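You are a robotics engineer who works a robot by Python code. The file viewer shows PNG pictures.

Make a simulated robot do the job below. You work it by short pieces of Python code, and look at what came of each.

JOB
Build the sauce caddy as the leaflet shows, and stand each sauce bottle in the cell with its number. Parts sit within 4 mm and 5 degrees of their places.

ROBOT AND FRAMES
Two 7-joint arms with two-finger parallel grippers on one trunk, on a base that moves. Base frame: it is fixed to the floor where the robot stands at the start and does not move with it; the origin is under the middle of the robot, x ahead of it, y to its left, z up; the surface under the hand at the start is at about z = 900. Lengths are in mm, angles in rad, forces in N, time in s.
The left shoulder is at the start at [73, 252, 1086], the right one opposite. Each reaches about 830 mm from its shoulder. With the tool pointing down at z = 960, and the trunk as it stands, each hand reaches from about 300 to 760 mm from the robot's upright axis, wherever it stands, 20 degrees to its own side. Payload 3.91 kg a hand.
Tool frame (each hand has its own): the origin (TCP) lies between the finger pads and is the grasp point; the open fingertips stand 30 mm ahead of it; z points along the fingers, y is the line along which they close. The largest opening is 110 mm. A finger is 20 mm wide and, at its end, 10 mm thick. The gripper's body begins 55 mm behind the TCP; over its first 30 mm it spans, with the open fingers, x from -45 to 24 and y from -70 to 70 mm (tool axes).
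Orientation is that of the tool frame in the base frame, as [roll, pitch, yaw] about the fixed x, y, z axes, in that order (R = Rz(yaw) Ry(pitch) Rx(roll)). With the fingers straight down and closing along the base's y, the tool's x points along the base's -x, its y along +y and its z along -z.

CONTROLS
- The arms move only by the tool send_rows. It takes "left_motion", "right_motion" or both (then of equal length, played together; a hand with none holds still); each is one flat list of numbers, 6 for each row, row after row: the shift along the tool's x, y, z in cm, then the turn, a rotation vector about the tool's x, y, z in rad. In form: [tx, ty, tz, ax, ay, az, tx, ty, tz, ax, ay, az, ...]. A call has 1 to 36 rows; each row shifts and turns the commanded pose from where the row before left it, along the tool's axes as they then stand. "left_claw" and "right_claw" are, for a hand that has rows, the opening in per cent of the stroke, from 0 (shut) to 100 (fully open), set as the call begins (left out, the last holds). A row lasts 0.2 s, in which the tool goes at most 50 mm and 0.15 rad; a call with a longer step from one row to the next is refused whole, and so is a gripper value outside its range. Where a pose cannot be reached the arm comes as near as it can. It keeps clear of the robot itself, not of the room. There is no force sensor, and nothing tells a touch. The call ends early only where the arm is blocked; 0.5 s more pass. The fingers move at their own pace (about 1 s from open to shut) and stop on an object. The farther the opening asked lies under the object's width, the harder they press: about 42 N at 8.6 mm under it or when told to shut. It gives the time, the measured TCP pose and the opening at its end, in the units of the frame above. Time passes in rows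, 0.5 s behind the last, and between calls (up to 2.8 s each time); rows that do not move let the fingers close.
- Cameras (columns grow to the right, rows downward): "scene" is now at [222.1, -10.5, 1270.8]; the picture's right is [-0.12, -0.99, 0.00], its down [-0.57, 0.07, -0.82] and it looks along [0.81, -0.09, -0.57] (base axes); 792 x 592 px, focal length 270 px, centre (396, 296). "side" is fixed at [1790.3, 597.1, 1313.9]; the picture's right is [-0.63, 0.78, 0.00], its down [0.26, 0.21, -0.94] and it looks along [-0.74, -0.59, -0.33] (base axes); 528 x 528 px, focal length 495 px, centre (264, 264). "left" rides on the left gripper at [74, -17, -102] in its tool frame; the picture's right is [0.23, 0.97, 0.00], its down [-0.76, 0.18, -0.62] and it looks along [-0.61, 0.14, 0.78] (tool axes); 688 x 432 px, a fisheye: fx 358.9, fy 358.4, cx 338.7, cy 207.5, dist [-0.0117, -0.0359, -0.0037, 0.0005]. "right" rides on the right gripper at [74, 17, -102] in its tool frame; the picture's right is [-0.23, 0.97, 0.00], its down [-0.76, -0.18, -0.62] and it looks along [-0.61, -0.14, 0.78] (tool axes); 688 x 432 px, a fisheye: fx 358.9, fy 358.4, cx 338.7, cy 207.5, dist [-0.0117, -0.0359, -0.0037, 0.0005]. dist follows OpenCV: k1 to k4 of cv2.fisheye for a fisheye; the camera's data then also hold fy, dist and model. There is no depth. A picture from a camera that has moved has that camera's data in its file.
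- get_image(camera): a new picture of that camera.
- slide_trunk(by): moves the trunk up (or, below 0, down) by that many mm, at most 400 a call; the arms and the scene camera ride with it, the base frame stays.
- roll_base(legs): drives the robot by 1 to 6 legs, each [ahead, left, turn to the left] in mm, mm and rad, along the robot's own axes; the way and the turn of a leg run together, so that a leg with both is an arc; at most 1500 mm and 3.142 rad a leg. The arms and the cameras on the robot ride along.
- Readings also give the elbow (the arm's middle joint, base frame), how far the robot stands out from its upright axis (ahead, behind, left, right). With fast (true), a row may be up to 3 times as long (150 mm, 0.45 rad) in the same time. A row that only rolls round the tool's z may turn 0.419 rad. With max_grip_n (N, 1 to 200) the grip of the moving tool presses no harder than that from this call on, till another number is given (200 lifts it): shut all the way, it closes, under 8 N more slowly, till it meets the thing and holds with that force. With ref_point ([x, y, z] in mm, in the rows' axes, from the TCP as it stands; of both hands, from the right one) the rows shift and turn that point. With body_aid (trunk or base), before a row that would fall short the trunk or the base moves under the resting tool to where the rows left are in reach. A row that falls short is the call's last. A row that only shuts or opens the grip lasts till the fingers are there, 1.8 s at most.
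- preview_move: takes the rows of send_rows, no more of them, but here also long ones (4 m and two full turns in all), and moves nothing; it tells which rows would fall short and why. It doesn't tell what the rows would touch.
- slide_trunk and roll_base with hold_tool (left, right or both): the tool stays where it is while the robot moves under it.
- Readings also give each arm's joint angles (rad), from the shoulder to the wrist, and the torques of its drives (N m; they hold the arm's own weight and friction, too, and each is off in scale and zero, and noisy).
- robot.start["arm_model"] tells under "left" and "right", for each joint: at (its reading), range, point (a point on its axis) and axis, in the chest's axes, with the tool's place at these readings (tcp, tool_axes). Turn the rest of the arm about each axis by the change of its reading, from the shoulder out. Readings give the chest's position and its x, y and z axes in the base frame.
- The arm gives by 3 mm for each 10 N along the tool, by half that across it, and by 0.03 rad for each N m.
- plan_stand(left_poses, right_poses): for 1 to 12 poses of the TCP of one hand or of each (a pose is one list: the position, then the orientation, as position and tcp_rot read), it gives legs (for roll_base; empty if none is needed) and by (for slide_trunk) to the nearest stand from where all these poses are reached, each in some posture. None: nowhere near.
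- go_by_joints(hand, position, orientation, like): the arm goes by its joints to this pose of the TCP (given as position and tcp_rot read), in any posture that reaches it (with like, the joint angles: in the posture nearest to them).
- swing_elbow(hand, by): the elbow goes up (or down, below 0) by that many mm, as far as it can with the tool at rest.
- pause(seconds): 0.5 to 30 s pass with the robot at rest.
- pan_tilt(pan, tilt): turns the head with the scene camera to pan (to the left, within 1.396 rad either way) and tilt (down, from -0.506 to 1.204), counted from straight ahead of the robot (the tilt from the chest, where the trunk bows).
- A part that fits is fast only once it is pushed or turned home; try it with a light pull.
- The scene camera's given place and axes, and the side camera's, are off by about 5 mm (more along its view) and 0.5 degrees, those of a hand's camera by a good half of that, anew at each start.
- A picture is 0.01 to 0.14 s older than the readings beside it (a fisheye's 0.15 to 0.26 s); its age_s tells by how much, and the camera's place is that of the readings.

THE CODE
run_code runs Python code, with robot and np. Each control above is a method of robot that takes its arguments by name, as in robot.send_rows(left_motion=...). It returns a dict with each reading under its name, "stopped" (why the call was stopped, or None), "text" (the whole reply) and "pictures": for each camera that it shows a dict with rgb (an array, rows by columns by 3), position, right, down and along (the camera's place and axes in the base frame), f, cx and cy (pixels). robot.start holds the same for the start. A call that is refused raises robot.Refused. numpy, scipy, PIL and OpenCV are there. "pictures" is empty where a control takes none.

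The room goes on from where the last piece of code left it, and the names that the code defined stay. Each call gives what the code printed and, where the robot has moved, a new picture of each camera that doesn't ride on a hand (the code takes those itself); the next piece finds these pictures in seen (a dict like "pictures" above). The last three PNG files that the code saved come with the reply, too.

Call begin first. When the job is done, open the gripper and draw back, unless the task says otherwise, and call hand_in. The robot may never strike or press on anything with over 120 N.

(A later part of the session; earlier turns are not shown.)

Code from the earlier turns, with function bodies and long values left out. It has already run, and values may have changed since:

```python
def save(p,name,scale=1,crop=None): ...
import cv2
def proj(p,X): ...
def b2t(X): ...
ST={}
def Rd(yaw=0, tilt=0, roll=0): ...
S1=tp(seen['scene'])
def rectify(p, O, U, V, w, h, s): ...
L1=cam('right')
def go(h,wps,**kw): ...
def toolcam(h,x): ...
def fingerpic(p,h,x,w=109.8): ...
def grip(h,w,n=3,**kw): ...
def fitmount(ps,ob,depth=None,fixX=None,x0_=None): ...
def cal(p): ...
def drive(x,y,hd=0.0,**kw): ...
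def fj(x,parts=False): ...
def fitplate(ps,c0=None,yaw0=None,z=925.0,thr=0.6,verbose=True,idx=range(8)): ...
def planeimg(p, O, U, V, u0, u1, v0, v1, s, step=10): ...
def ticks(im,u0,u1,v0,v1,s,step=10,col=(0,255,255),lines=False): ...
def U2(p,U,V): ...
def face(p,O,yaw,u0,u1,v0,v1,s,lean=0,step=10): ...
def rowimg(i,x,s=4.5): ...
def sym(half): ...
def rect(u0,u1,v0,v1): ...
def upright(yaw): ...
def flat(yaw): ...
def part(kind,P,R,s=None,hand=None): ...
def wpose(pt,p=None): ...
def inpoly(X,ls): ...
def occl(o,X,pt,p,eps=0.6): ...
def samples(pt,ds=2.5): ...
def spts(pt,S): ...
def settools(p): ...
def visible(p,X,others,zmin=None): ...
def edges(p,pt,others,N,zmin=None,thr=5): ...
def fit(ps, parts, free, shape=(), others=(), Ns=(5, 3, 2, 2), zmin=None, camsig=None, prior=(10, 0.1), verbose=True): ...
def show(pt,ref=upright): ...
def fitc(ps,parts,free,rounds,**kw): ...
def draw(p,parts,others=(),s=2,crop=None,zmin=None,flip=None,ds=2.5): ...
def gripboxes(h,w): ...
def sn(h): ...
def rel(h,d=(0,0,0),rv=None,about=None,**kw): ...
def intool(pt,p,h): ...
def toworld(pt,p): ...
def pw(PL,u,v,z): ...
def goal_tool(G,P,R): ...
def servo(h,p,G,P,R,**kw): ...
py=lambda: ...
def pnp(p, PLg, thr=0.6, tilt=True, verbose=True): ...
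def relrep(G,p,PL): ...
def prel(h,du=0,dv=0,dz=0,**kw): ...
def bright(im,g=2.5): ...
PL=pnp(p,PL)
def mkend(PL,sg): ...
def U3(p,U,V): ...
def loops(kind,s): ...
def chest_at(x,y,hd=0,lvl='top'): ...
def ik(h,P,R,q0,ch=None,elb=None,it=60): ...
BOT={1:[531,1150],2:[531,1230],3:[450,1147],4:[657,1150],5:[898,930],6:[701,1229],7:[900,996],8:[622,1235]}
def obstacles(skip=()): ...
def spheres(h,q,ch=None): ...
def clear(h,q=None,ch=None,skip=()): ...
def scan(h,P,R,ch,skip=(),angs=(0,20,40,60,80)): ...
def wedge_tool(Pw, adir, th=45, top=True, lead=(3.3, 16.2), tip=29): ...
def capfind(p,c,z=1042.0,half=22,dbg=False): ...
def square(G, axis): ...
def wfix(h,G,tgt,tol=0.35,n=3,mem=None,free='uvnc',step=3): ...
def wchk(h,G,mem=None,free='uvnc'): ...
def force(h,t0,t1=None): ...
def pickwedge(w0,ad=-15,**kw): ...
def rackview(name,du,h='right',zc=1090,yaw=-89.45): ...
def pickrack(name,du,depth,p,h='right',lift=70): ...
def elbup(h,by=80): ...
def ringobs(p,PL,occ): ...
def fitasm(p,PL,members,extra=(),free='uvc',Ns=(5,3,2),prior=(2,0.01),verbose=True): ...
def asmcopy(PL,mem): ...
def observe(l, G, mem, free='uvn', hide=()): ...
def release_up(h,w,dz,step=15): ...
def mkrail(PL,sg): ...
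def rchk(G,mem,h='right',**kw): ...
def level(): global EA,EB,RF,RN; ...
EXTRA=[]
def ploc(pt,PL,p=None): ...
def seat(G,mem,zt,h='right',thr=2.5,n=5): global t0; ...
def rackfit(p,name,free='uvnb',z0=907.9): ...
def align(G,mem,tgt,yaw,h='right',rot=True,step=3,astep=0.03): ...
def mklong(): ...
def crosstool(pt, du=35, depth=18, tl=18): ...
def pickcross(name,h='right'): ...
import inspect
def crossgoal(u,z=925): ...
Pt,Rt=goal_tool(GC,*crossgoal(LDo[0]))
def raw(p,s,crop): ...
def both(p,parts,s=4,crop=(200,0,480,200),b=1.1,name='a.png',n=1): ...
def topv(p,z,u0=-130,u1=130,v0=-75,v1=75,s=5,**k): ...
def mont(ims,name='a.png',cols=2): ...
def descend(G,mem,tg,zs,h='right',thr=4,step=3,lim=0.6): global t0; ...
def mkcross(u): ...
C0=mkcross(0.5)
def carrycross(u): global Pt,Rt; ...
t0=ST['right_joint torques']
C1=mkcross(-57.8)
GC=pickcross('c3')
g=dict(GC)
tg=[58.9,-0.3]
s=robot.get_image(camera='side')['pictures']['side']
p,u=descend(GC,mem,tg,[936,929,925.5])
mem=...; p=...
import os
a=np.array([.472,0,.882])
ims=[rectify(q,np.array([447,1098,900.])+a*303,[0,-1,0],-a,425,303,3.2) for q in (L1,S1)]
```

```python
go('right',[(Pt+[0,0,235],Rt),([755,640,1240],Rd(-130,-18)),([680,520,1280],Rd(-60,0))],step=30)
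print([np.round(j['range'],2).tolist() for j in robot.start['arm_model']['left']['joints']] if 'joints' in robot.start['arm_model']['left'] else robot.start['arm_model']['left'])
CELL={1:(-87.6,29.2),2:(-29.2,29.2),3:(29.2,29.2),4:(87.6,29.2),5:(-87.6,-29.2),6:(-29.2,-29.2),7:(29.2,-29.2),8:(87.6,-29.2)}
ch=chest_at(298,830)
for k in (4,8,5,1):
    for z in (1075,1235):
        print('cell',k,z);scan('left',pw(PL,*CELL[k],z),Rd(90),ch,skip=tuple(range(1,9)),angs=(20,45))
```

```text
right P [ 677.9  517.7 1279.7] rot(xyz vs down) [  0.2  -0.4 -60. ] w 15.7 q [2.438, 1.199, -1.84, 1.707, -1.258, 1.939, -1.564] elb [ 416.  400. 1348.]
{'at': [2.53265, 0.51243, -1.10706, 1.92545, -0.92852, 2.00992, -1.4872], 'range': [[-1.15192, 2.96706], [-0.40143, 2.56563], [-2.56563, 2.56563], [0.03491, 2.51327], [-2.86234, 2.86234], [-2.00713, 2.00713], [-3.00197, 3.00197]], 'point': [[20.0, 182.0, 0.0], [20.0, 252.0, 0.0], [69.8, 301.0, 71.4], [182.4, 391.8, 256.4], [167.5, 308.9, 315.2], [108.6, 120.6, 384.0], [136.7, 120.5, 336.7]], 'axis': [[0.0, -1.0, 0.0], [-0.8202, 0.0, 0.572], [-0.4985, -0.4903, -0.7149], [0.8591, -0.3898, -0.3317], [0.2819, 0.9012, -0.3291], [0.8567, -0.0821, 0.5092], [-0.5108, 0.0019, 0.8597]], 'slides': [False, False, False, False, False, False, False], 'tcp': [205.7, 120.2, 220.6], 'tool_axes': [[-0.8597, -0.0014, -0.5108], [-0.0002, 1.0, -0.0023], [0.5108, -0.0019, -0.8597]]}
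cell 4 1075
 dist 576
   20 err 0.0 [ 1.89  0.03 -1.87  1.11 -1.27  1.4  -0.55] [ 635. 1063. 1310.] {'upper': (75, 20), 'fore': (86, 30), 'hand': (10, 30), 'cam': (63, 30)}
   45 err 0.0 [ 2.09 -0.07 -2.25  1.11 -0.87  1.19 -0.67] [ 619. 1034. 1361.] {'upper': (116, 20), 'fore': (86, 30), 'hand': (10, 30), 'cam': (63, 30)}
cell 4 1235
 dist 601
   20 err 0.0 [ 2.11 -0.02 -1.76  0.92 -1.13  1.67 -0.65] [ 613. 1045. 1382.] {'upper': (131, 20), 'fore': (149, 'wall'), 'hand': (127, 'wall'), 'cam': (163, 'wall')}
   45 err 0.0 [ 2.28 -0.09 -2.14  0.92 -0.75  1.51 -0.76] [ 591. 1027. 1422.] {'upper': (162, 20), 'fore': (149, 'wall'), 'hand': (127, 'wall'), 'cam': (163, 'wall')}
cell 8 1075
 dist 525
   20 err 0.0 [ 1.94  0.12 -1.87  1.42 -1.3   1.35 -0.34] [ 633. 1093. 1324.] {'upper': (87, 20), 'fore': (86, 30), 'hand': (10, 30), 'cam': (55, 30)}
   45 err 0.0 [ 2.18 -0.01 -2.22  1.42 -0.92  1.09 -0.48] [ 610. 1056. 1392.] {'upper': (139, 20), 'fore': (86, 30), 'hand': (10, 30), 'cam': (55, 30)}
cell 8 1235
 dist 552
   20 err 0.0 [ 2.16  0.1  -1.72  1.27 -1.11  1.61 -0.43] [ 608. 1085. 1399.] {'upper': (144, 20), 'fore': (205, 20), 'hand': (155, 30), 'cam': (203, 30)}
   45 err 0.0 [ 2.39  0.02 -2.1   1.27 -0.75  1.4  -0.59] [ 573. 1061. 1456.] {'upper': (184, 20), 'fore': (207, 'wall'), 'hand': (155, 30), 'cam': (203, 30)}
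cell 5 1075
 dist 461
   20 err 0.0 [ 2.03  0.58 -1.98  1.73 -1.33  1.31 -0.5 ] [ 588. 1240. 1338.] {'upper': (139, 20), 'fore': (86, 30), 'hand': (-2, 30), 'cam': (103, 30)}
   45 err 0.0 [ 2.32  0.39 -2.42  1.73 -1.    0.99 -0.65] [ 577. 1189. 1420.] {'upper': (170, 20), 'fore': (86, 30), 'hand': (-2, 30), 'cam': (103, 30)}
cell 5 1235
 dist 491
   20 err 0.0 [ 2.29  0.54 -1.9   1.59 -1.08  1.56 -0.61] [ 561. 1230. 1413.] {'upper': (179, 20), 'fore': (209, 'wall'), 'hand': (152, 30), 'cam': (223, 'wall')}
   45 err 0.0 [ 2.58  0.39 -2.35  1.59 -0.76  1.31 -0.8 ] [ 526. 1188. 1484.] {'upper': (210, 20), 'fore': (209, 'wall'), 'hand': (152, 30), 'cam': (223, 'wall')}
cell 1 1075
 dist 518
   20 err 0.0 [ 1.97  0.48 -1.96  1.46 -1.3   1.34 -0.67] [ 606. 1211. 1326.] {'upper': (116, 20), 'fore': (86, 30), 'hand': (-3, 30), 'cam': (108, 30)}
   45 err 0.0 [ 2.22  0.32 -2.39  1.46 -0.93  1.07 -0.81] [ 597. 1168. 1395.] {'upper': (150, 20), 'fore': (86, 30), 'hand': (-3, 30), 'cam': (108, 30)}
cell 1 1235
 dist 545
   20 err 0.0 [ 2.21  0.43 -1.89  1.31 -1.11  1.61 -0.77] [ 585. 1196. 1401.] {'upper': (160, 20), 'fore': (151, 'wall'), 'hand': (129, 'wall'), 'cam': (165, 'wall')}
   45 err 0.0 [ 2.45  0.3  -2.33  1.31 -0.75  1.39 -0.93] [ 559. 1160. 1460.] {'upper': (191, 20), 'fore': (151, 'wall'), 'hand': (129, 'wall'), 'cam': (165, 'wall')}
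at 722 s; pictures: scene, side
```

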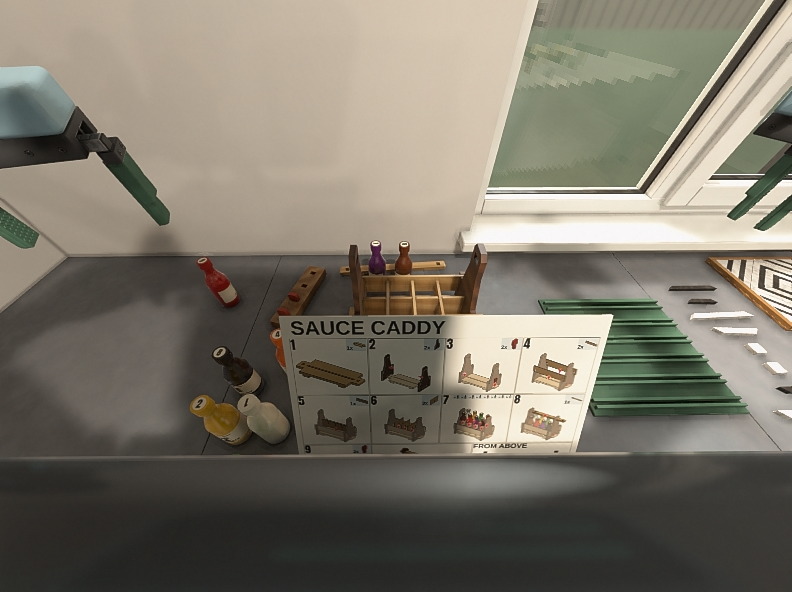

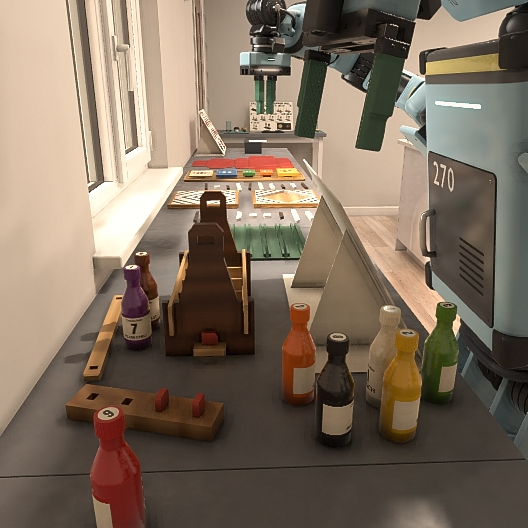

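```python
print(b2t(ST['left_elbow']),b2t(ST['right_elbow']),clear('left'))
drive(298,830)
go('left',[([640,1190,1240],Rd(90,0))],claw=42,step=30);print(clear('left'))
p=sn('left')
for k in (4,8,1,2,3):
    X,sc=capfind(p,BOT[k]);print(k,X,round(sc))
save(raw(p,2,(0,0,688,432)),'a.png')
```

```text
[ 434.49 1484.65 1377.4 ] [ 415.92  399.78 1348.1 ] {'upper': (246, 3), 'fore': (291, 20), 'hand': (211, 20), 'cam': (229, 20)}
base [293.4 828.2] hd -0.001 trunk [-511.0, 4.0] chest [ 283.  828. 1259.] head [0.0, 0.848] t 724.2
left P [ 642.1 1190.3 1240. ] rot(xyz vs down) [ 0.1 -0.1 90. ] w 46.6 q [2.48, 1.222, -1.915, 2.011, -1.175, 1.81, -0.773] elb [ 418. 1383. 1346.]
{'upper': (208, 3), 'fore': (219, 20), 'hand': (146, 20), 'cam': (170, 20)}
4 [ 656.75 1149.5  1042.  ] 65
8 [ 622.25 1234.25 1042.  ] 143
1 [ 522.75 1126.25 1042.  ] 12
2 [ 539.25 1228.   1042.  ] 97
3 [ 462.75 1152.   1042.  ] 64
at 728 s; pictures: scene, side, a.png
```

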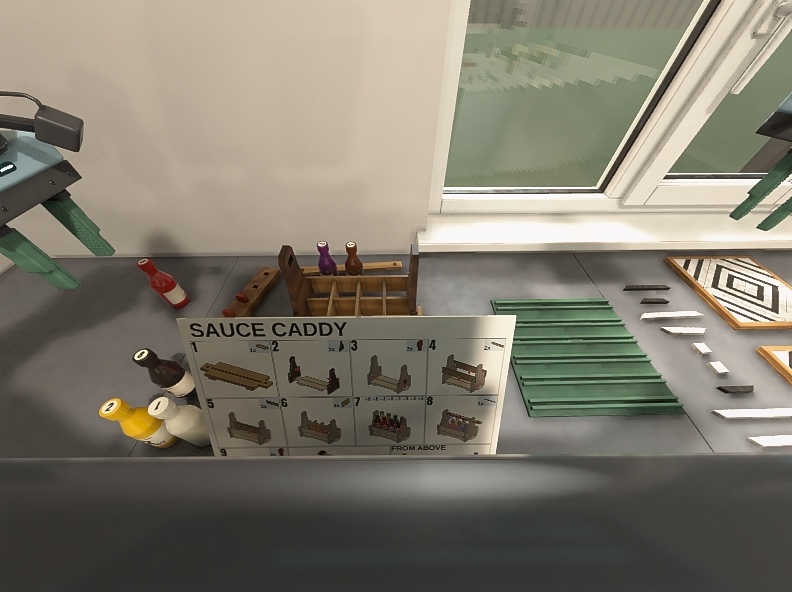

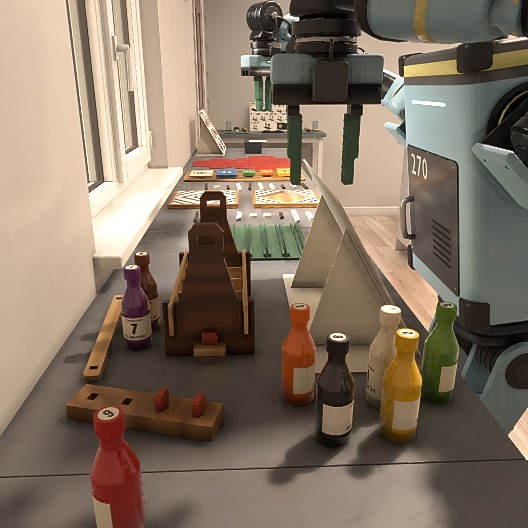

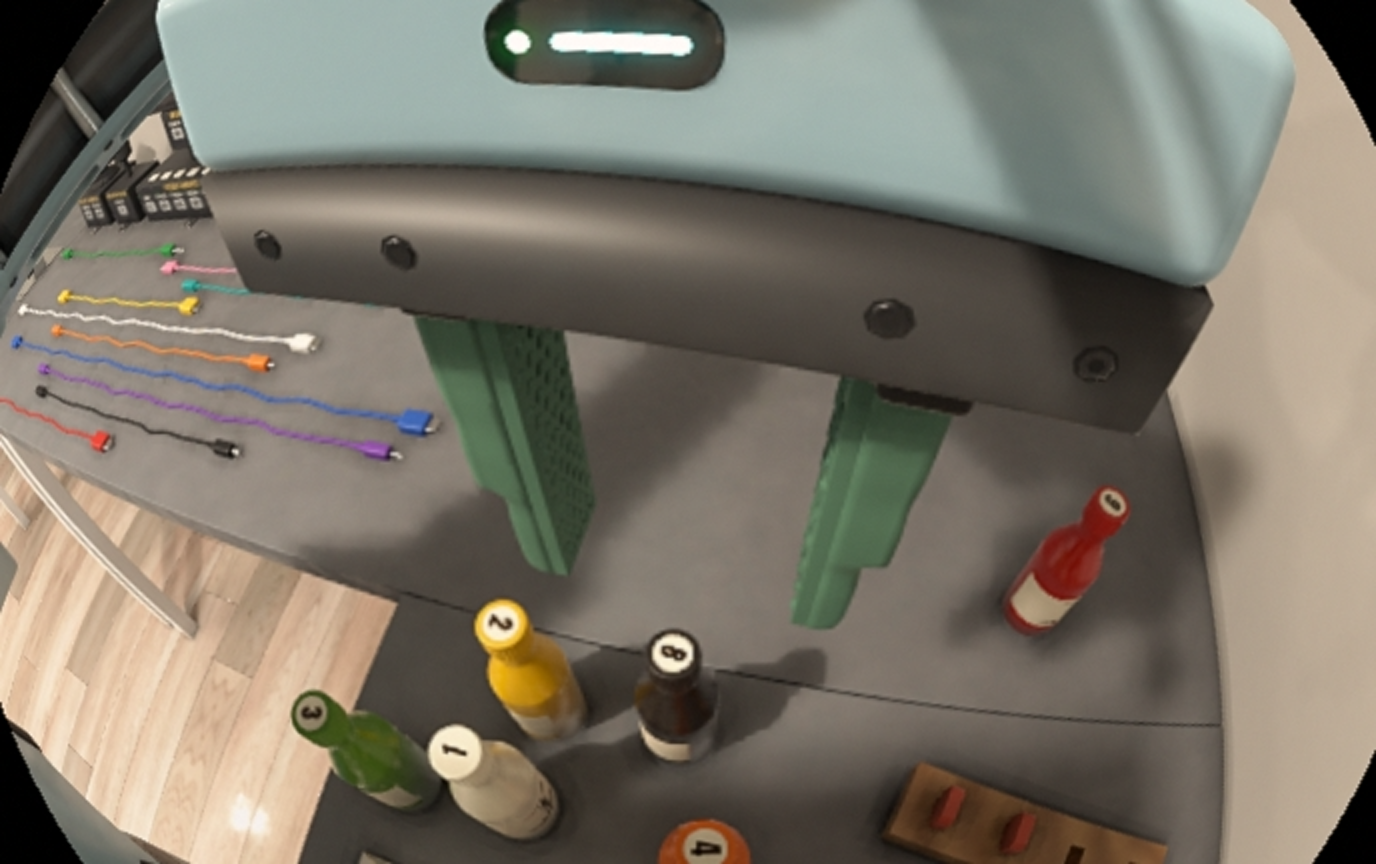

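```python
from scipy.ndimage import map_coordinates, gaussian_filter
BR=23.0;BH=142.5
def bcontour(p,B,A,parts=('rim','side','cap'),r=None):
    # B bottom centre, A axis ; returns pairs (points, points moved outward)
    r=r or BR;A=A/np.linalg.norm(A);c=np.array(p['position'])-B;e1=c-A*(c@A);d=np.linalg.norm(e1);e1/=d;e2=np.cross(A,e1);X=[];N=[]
    am=np.arccos(min(r/d,1))
    if 'rim' in parts:
        for a in np.linspace(-am,am,25): n=np.cos(a)*e1+np.sin(a)*e2;X.append(B+A*0.5+r*n);N.append(n)
    if 'side' in parts:
        for sg in(-1,1):
            n=np.cos(am)*e1+sg*np.sin(am)*e2
            for z in np.linspace(6,78,12): X.append(B+A*z+r*n);N.append(n)
    if 'cap' in parts:
        for a in np.linspace(0,2*np.pi,24,endpoint=False): n=np.cos(a)*e1+np.sin(a)*e2;X.append(B+A*BH+13*n);N.append(n)
    return np.array(X),np.array(N)
def bscore(p,im,B,A,parts,r=None):
    X,N=bcontour(p,B,A,parts,r);u=proj(p,X);n=proj(p,X+N*0.5)-u;n/=np.linalg.norm(n,axis=1)[:,None]
    f=lambda q: np.stack([map_coordinates(im[...,c],[q[:,1],q[:,0]],order=1,mode='nearest') for c in range(3)],1)
    g=np.linalg.norm(f(u+n*0.8)-f(u-n*0.8),axis=1);return np.sqrt(g+1e-3).mean()
def bfit(p,B,A=np.array([0,0,1.]),parts=('rim','side'),rng=3,pivot=False,r=None):
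    im=np.sqrt(gaussian_filter(p['rgb'].astype(float),(0.5,0.5,0)));B=np.array(B,float);T=B+A*BH;best=np.zeros(3)
    for st,n in((0.5,int(rng/0.5)),(0.125,4)):
        c=[best+[i*st,j*st,0] for i in range(-n,n+1) for j in range(-n,n+1)]
        s=[bscore(p,im,B+d,(T-B-d) if pivot else A,parts,r) for d in c];best=c[int(np.argmax(s))]
    return B+best,max(s)
def bdraw(p,Bs,s=3,crop=(200,0,480,260),im=None):
    im=cv2.resize(p['rgb'],None,fx=s,fy=s,interpolation=cv2.INTER_CUBIC) if im is None else im
    for B,A in Bs:
        for u in proj(p,bcontour(p,np.array(B,float),np.array(A,float))[0]):
            a,b=np.round((u+.5)*s-.5).astype(int);im[b-1:b+1,a-1:a+1]=(0,255,255)
    im=im[crop[1]*s:crop[3]*s,crop[0]*s:crop[2]*s];return np.ascontiguousarray(im[::-1,::-1])
Z=np.array([0,0,1.]);ZG=1052.5
def around(k,yaw,h='left',finder=None):
    finder=finder or (lambda p,c: capfind(p,c,z=1042.5)[0])
    c=np.array([*BOT[k],0.]);go(h,[(c+[0,0,1130],Rd(yaw))],claw=42,step=25,quiet=True);print(clear(h,skip=(k,)))
    for z,st in((1080,12),(ZG,6)):
        p=sn(h);X=finder(p,c);c=np.array([X[0],X[1],0]);print('cap',X);rel(h,c+[0,0,z]-p['tools'][h][0],step=st,quiet=True)
    p=sn(h);X=finder(p,c);d=np.array([X[0],X[1],ZG])-p['tools'][h][0];print('cap',X,'to go',d)
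    if np.linalg.norm(d[:2])>0.8 or abs(d[2])>1.2: rel(h,d,step=2,quiet=True);p=sn(h);X=finder(p,c);print('to go',np.array([X[0],X[1],ZG])-p['tools'][h][0])
    BOT[k]=[X[0],X[1]];B,s=bfit(p,[X[0],X[1],900]);print('body',B,round(s,2),clear(h,skip=(k,)))
    return p,B
BOT[4]=[656.8,1149.5];BOT[8]=[622.2,1234.2];BOT[2]=[539.2,1228];BOT[3]=[462.7,1152]
p,B=around(4,90)
im=np.sqrt(gaussian_filter(p['rgb'].astype(float),(0.5,0.5,0)))
for r in (22,22.5,23,23.5,24): print(r,bfit(p,B,r=r))
save(bdraw(p,[(B,Z)],4,(200,0,480,260)),'a.png')
```

```text
{'upper': (203, 3), 'fore': (115, 20), 'hand': (41, 20), 'cam': (83, 20)}
cap [ 656.05 1150.   1042.5 ]
cap [ 656.3  1148.75 1042.5 ]
cap [ 656.55 1149.25 1042.5 ] to go [-0.67 -0.41  1.19]
body [ 655.67 1151.38  900.  ] 1.44 {'upper': (195, 3), 'fore': (55, 20), 'hand': (34, 20), 'cam': (54, 20)}
22 (array([ 655.92, 1150.  ,  900.  ]), np.float64(1.2964757936192366))
22.5 (array([ 655.8 , 1150.62,  900.  ]), np.float64(1.3912151180222792))
23 (array([ 655.67, 1151.38,  900.  ]), np.float64(1.4448254439267214))
23.5 (array([ 655.55, 1152.25,  900.  ]), np.float64(1.450779060226405))
24 (array([ 655.42, 1153.  ,  900.  ]), np.float64(1.381874082792816))
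at 733 s; pictures: scene, side, a.png
```

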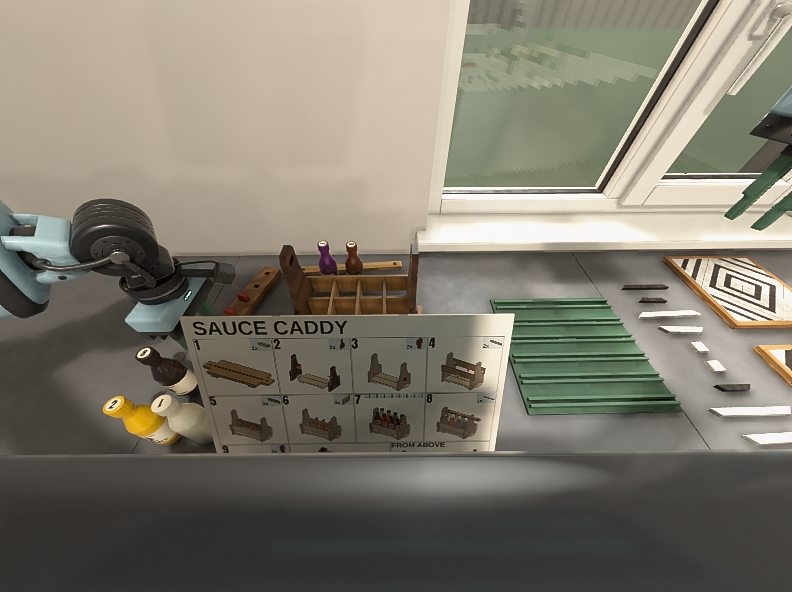

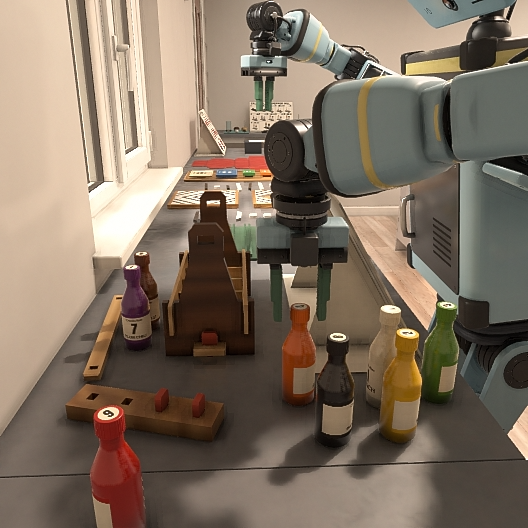

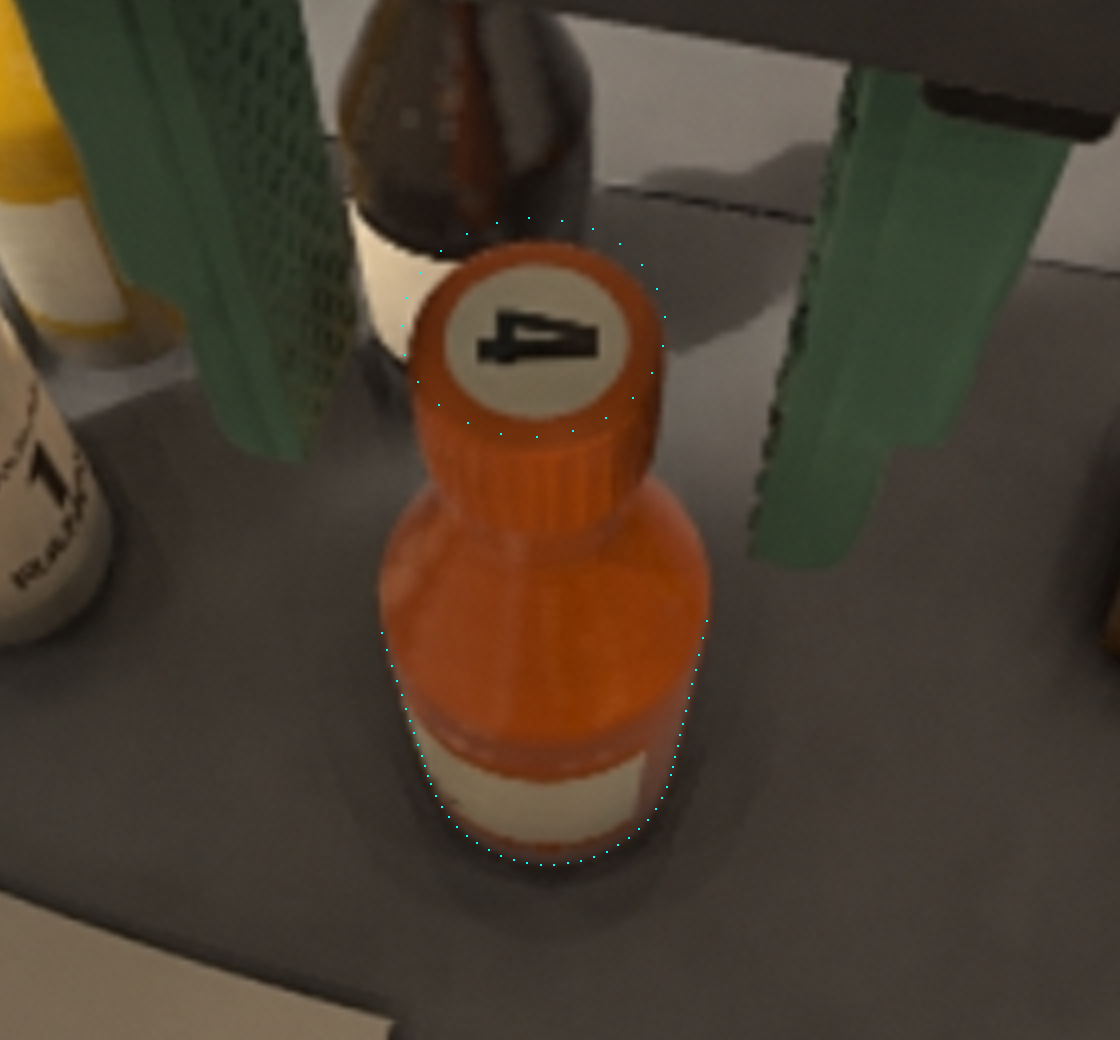

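```python
src=inspect.getsource(bcontour).replace('B+A*0.5+r*n','B+A*4+r*n');exec(src)
def lift(k,h='left',z=1100):
    w=grip(h,0,7,max_grip_n=30);print('width',w)
    if not 22<w<28: raise RuntimeError('bad grip')
    p=sn(h);P,R=p['tools'][h];c=np.array([*BOT[k],900.]);B0,s0=bfit(p,c);b0=R.T@(B0-P)
    rel(h,[0,0,z-P[2]],step=8,quiet=True);p=sn(h);P,R=p['tools'][h];B1,s1=bfit(p,P+R@b0);b1=R.T@(B1-P)
    print('foot in tool',b0.round(2),b1.round(2),round(s0,2),round(s1,2),'width',ST[h+'_width'])
    return p,b1
p,bb=lift(4)
P,R=p['tools']['left'];save(bdraw(p,[(P+R@bb,-R[:,2])],3,(200,0,480,260)),'a.png')
```

```text
width 24.7
foot in tool [ -1.01   0.28 151.42] [ -0.89   0.28 151.42] 1.45 1.3 width 24.7
at 739 s; pictures: scene, side, a.png
```

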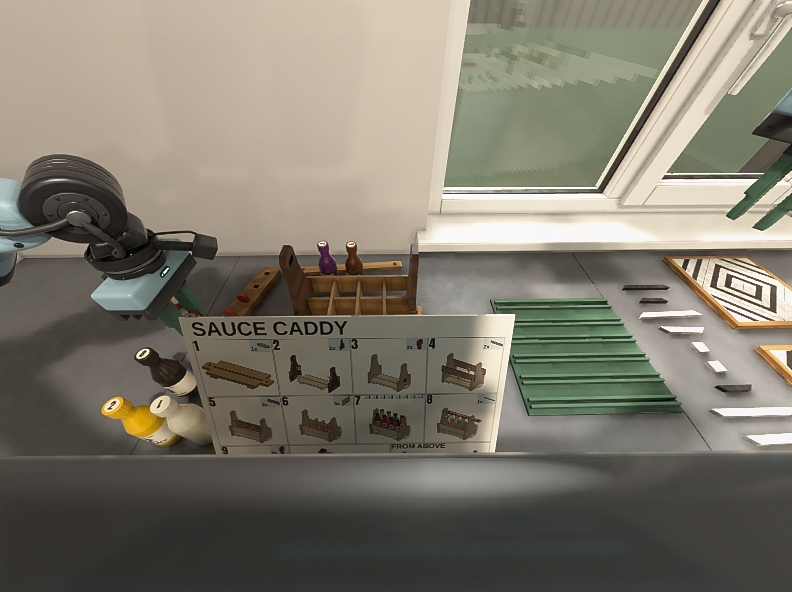

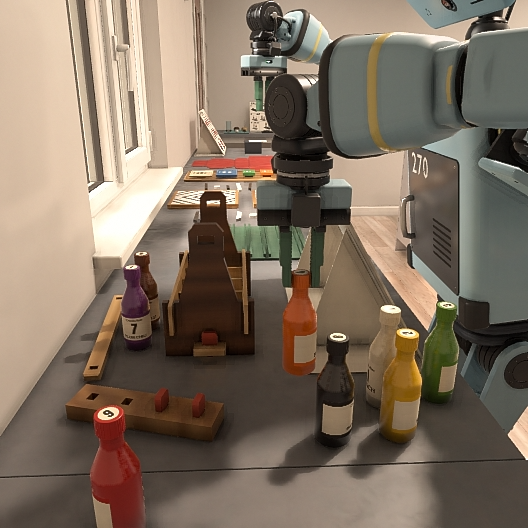

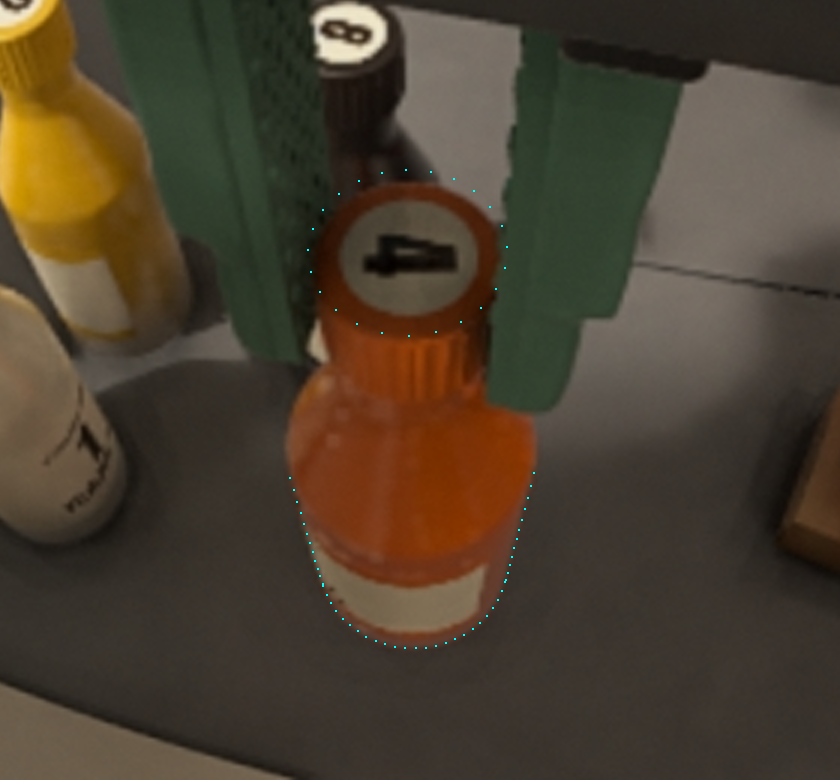

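```python
_visible=visible;HELD={};INC={}
BS=[(z,25) for z in (8,20,32,44,56,68,80)]+[(97,19),(112,14),(131,17)]
def visible(p,X,others,zmin=None):
    ok,uv=_visible(p,X,others,zmin);L=[(pw(PL,*c,925),Z) for c in INC.values()]+[(np.array([*b,900.]),Z) for b in BOT.values()]
    for h,b in HELD.items(): P,R=p['tools'][h];L.append((P+R@b,-R[:,2]))
    if not L: return ok,uv
    C=np.array([B+A*z for B,A in L for z,r in BS]);r=np.array([r for _ in L for z,r in BS]);o=np.array(p['position'])
    D=X-o;t=np.clip(((C-o)@D.T)/(D*D).sum(1),0,1);d2=((C-o)**2).sum(1)[:,None]-2*t*((C-o)@D.T)+t*t*(D*D).sum(1)
    return ok&~(d2<(r*r)[:,None]).any(0),uv
def bchk(h='left',Ns=(4,2),free='uvnc'):
    p=sn(h);fitasm(p,PL,mem,[],free=free,Ns=Ns,verbose=False);P,R=p['tools'][h];F=PL['R'].T@(P+R@HELD[h]-PL['P'])+[0,0,919];T=PL['R'].T@(P+R@(HELD[h]-[0,0,142])-PL['P'])+[0,0,919]
    print('foot uvz',F.round(2),'cap',T[:2].round(2));level();return p,F
def bshow(p,h='left',s=2,crop=(0,0,688,300),name='a.png'):
    P,R=p['tools'][h];im=draw(p,[PL]+mem,s=s,flip=False);im=bright(bdraw(p,[(P+R@HELD[h],-R[:,2])] if h in HELD else [],s,crop,im=im),1.2)
    if name: save(im,name)
    return im
HELD['left']=bb+[0.5,0,0];del BOT[4]
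R9=Rd(90.7)
go('left',[([665,1150,1235],R9),([680,900,1235],R9),(pw(PL,72,20,1235),R9)],step=22);print(clear('left'))
p,F=bchk(Ns=(8,4,2));print(PL['P'],py());bshow(p)
```

```text
left P [ 810.2  833.4 1235.9] rot(xyz vs down) [-0.3 -0.2 90.4] w 24.7 q [2.171, 0.049, -1.834, 1.038, -1.063, 1.611, -0.62] elb [ 608. 1066. 1398.]
{'upper': (144, 20), 'fore': (158, 'wall'), 'hand': (135, 'wall'), 'cam': (171, 'wall')}
foot uvz [  69.74   21.05 1083.35] cap [69.92 20.46]
[788.53 904.74 919.  ] 0.6584847828110388
at 745 s; pictures: scene, side, a.png
```

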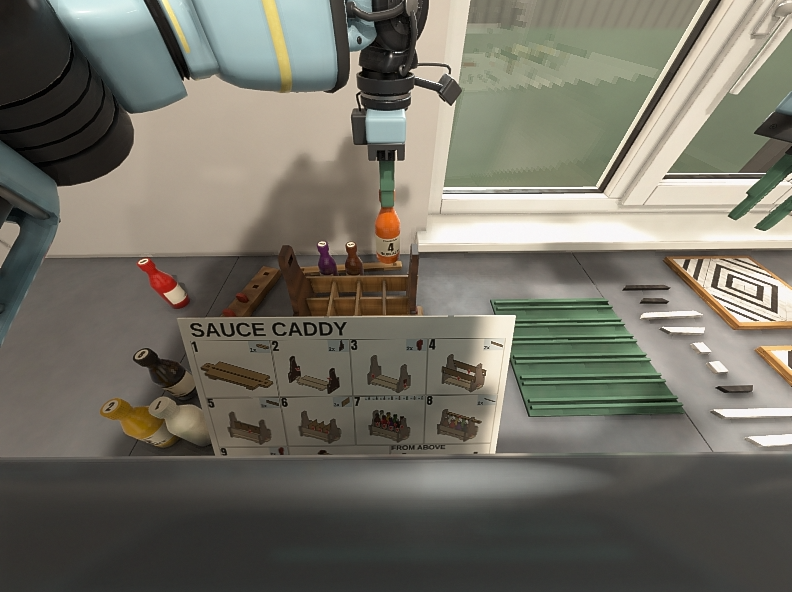

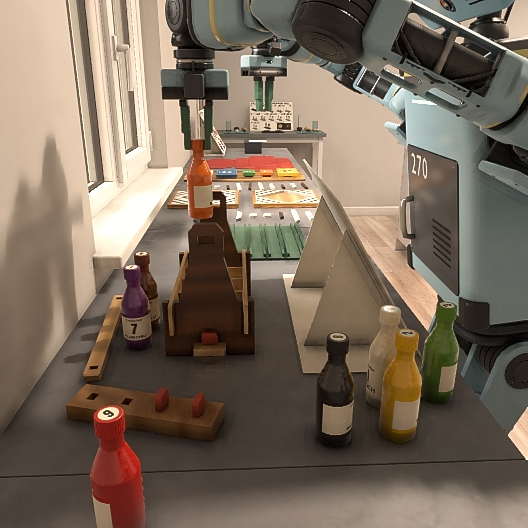

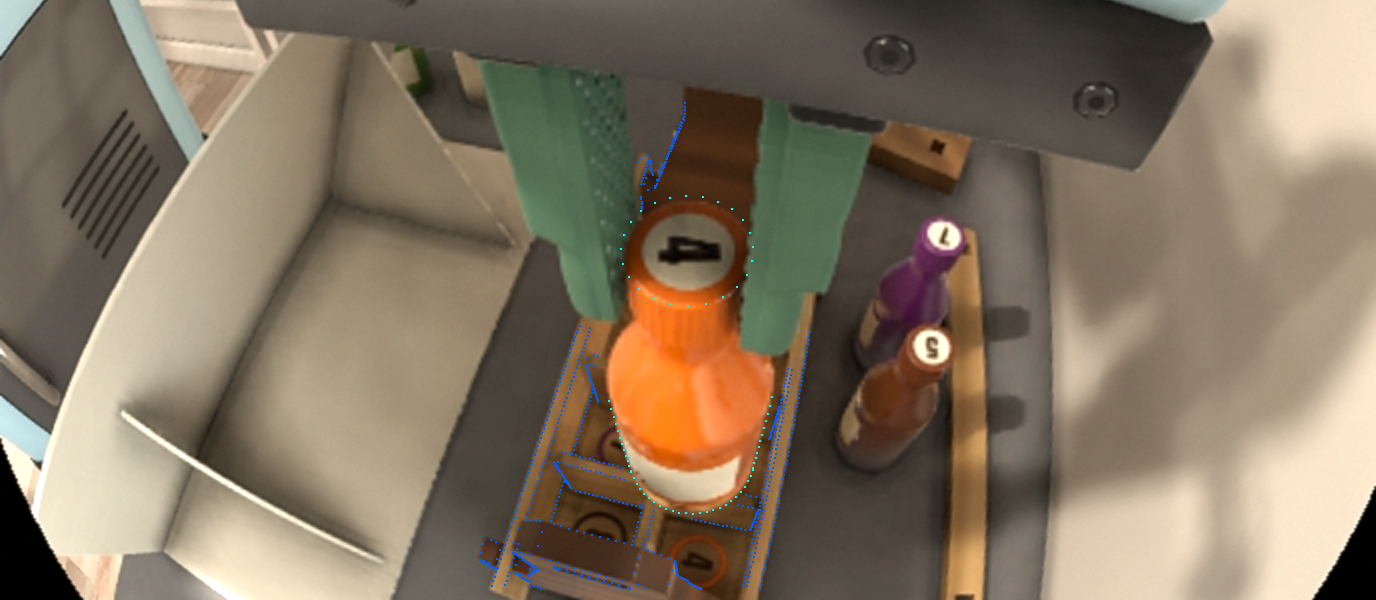

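```python
CELL={1:(-87.2,29.0),2:(-28.8,29.0),3:(29.6,29.0),4:(87.6,29.0),5:(-87.2,-29.3),6:(-28.8,-29.3),7:(29.6,-29.3),8:(87.6,-29.3)}
def bmove(F,T,step=10,h='left'):
    prel(h,*(np.array(T)-F),step=step,quiet=True);return bchk(h)
def bdown(k,zs,h='left',thr=3.0):
    global t0
    p,F=bchk(h);t0=ST[h+'_joint torques']
    for z in zs:
        d=np.array([*CELL[k],z])-F;d[:2]=np.clip(d[:2]*0.7,-1,1);prel(h,*d,step=6 if d[2]<-10 else 2,quiet=True);p,F=bchk(h);f=force(h,t0);t0=ST[h+'_joint torques'];print('   dF',f)
        if f[2]>thr or F[2]>z+3: print('STOP');break
    return p,F
p,F=bmove(F,[81,29,1010]);p,F=bmove(F,[*CELL[4],1001],3);print(clear('left'));bshow(p)
```

```text
foot uvz [  81.14   27.35 1009.71] cap [81.27 26.67]
foot uvz [  87.54   28.4  1001.93] cap [87.67 27.75]
{'upper': (113, 20), 'fore': (151, 'wall'), 'hand': (78, 30), 'cam': (131, 30)}
at 749 s; pictures: scene, side, a.png
```

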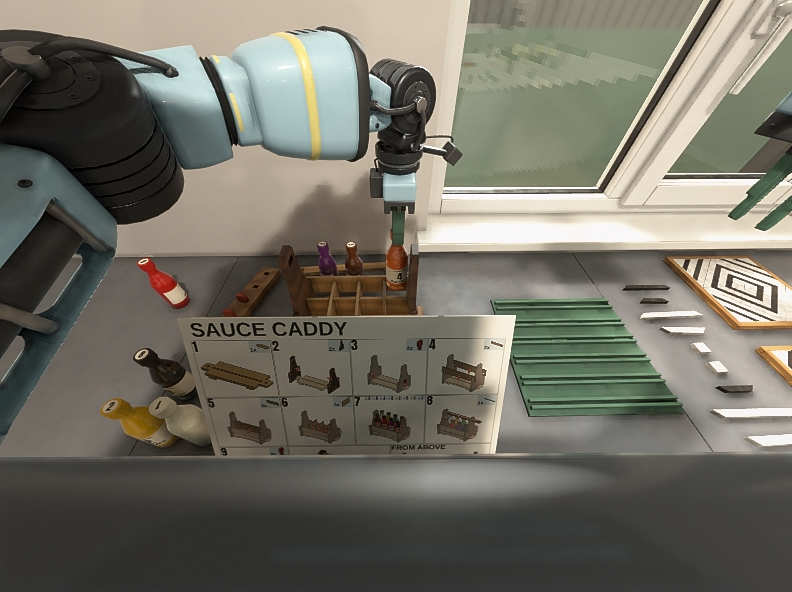

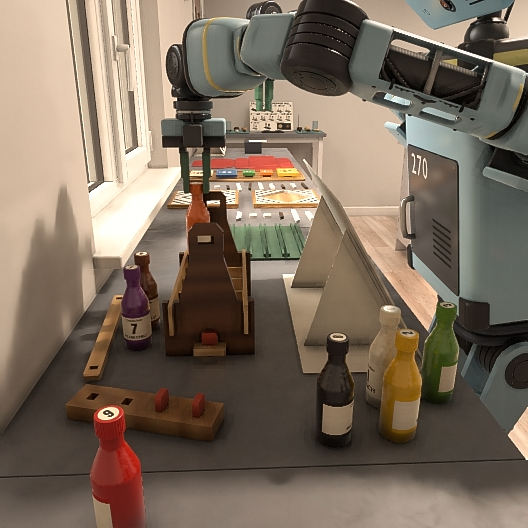

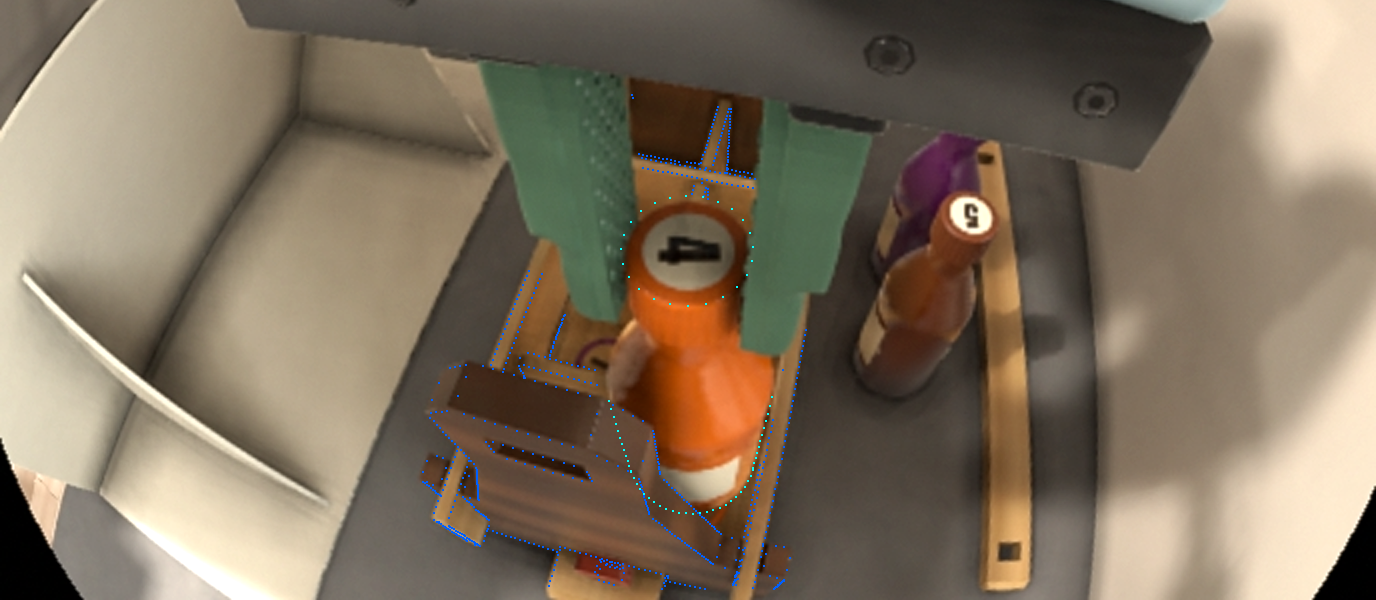

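```python
p,F=bdown(4,[992,983,955,933]);print(clear('left'))
s=robot.get_image(camera='side')['pictures']['side']
mont([bshow(p,name=None),raw(s,4,(130,100,330,280))],'a.png',1)
```

```text
foot uvz [  87.55   28.58 1001.48] cap [87.7  27.94]
foot uvz [ 87.01  29.08 991.64] cap [87.   28.68]
   dF [0.  0.3 0.1]
foot uvz [ 87.91  29.48 984.16] cap [88.05 29.  ]
   dF [ 0.1 -0.3 -0.3]
foot uvz [ 87.87  28.93 954.31] cap [87.99 28.3 ]
   dF [ 0.1  0.2 -0.1]
foot uvz [ 88.14  28.55 933.01] cap [88.27 27.91]
   dF [-0.   0.2 -0.8]
{'upper': (90, 20), 'fore': (96, 30), 'hand': (15, 30), 'cam': (73, 30)}
at 757 s; pictures: scene, side, a.png
```

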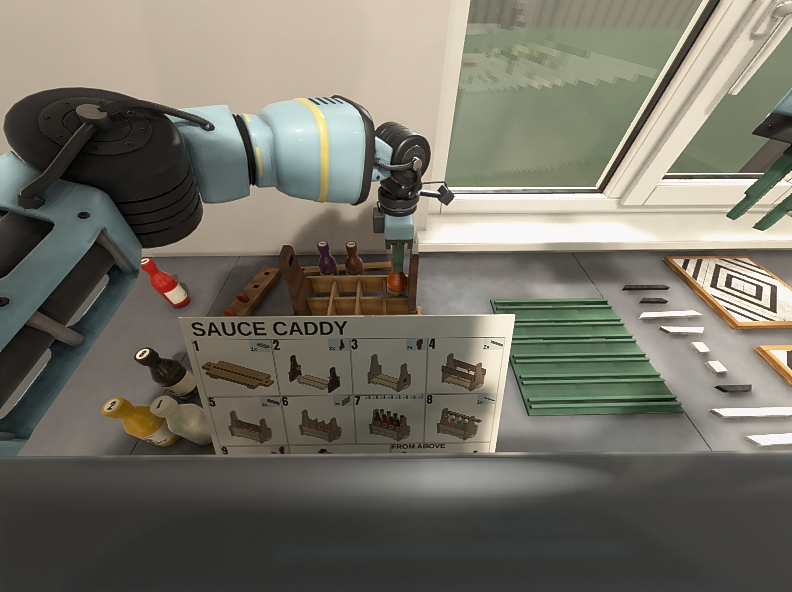

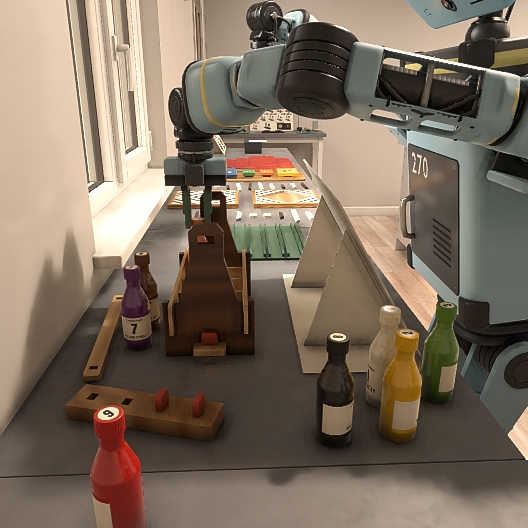

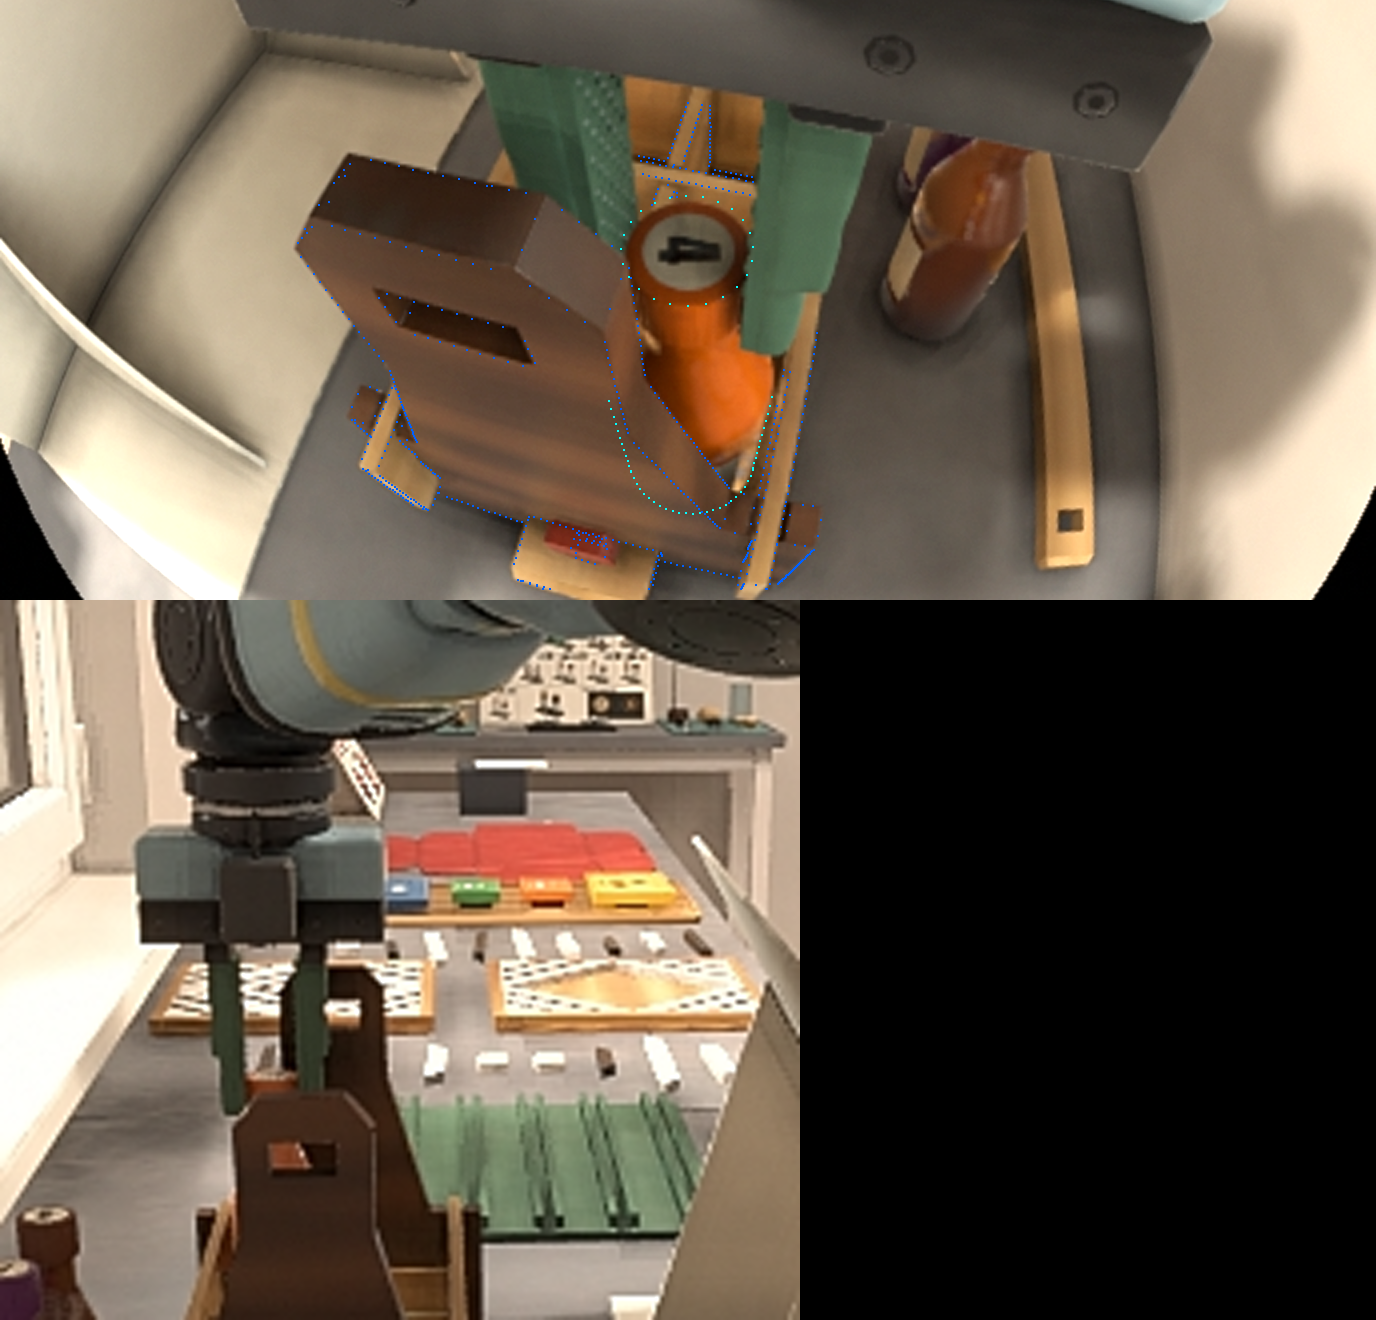

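```python
def bseat(k,h='left'):
    p,F=bdown(k,[927]);t0=ST[h+'_joint torques']
    for i in range(4):
        d=np.clip((np.array(CELL[k])-F[:2])*0.6,-.7,.7)
        prel(h,*d,-1.3,step=1.3,quiet=True);p,F=bchk(h);f=force(h,t0);print('   F',f)
        if f[2]>1.5 or F[2]<923.8: break
    return p,F
def bleave(k,h='left',dz=120):
    release_up(h,40,dz);INC[k]=CELL[k];del HELD[h]
    p=sn(h);fitasm(p,PL,mem,[],free='uvnc',Ns=(4,2),verbose=False);X=pw(PL,*CELL[k],PL['P'][2]+6+142.5);C,sc=capfind(p,X,z=X[2],half=18)
    print('cap in plate frame',(PL['R'].T@(C-PL['P']))[:2].round(1),round(sc),'PL',PL['P'].round(1),round(py(),2));level();return p
p,F=bseat(4)
p=bleave(4);bshow(p,crop=(0,0,688,330))
```

```text
foot uvz [ 88.21  28.64 933.32] cap [88.33 27.98]
foot uvz [ 87.07  29.18 926.11] cap [87.13 28.51]
   dF [0.2 0.1 0.1]
foot uvz [ 87.21  29.24 925.63] cap [87.26 28.62]
   F [-0.  -0.   0.4]
foot uvz [ 88.31  29.28 923.82] cap [88.35 28.71]
   F [-0.2 -0.1  0.2]
foot uvz [ 87.65  28.73 923.98] cap [87.85 27.74]
   F [1.  0.2 4.4]
{'upper': (126, 20), 'fore': (150, 'wall'), 'hand': (115, 30), 'cam': (162, 'wall')}
cap in plate frame [88.1 29.2] 79 PL [788.6 904.8 919.1] 0.71
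at 767 s; pictures: scene, side, a.png
```

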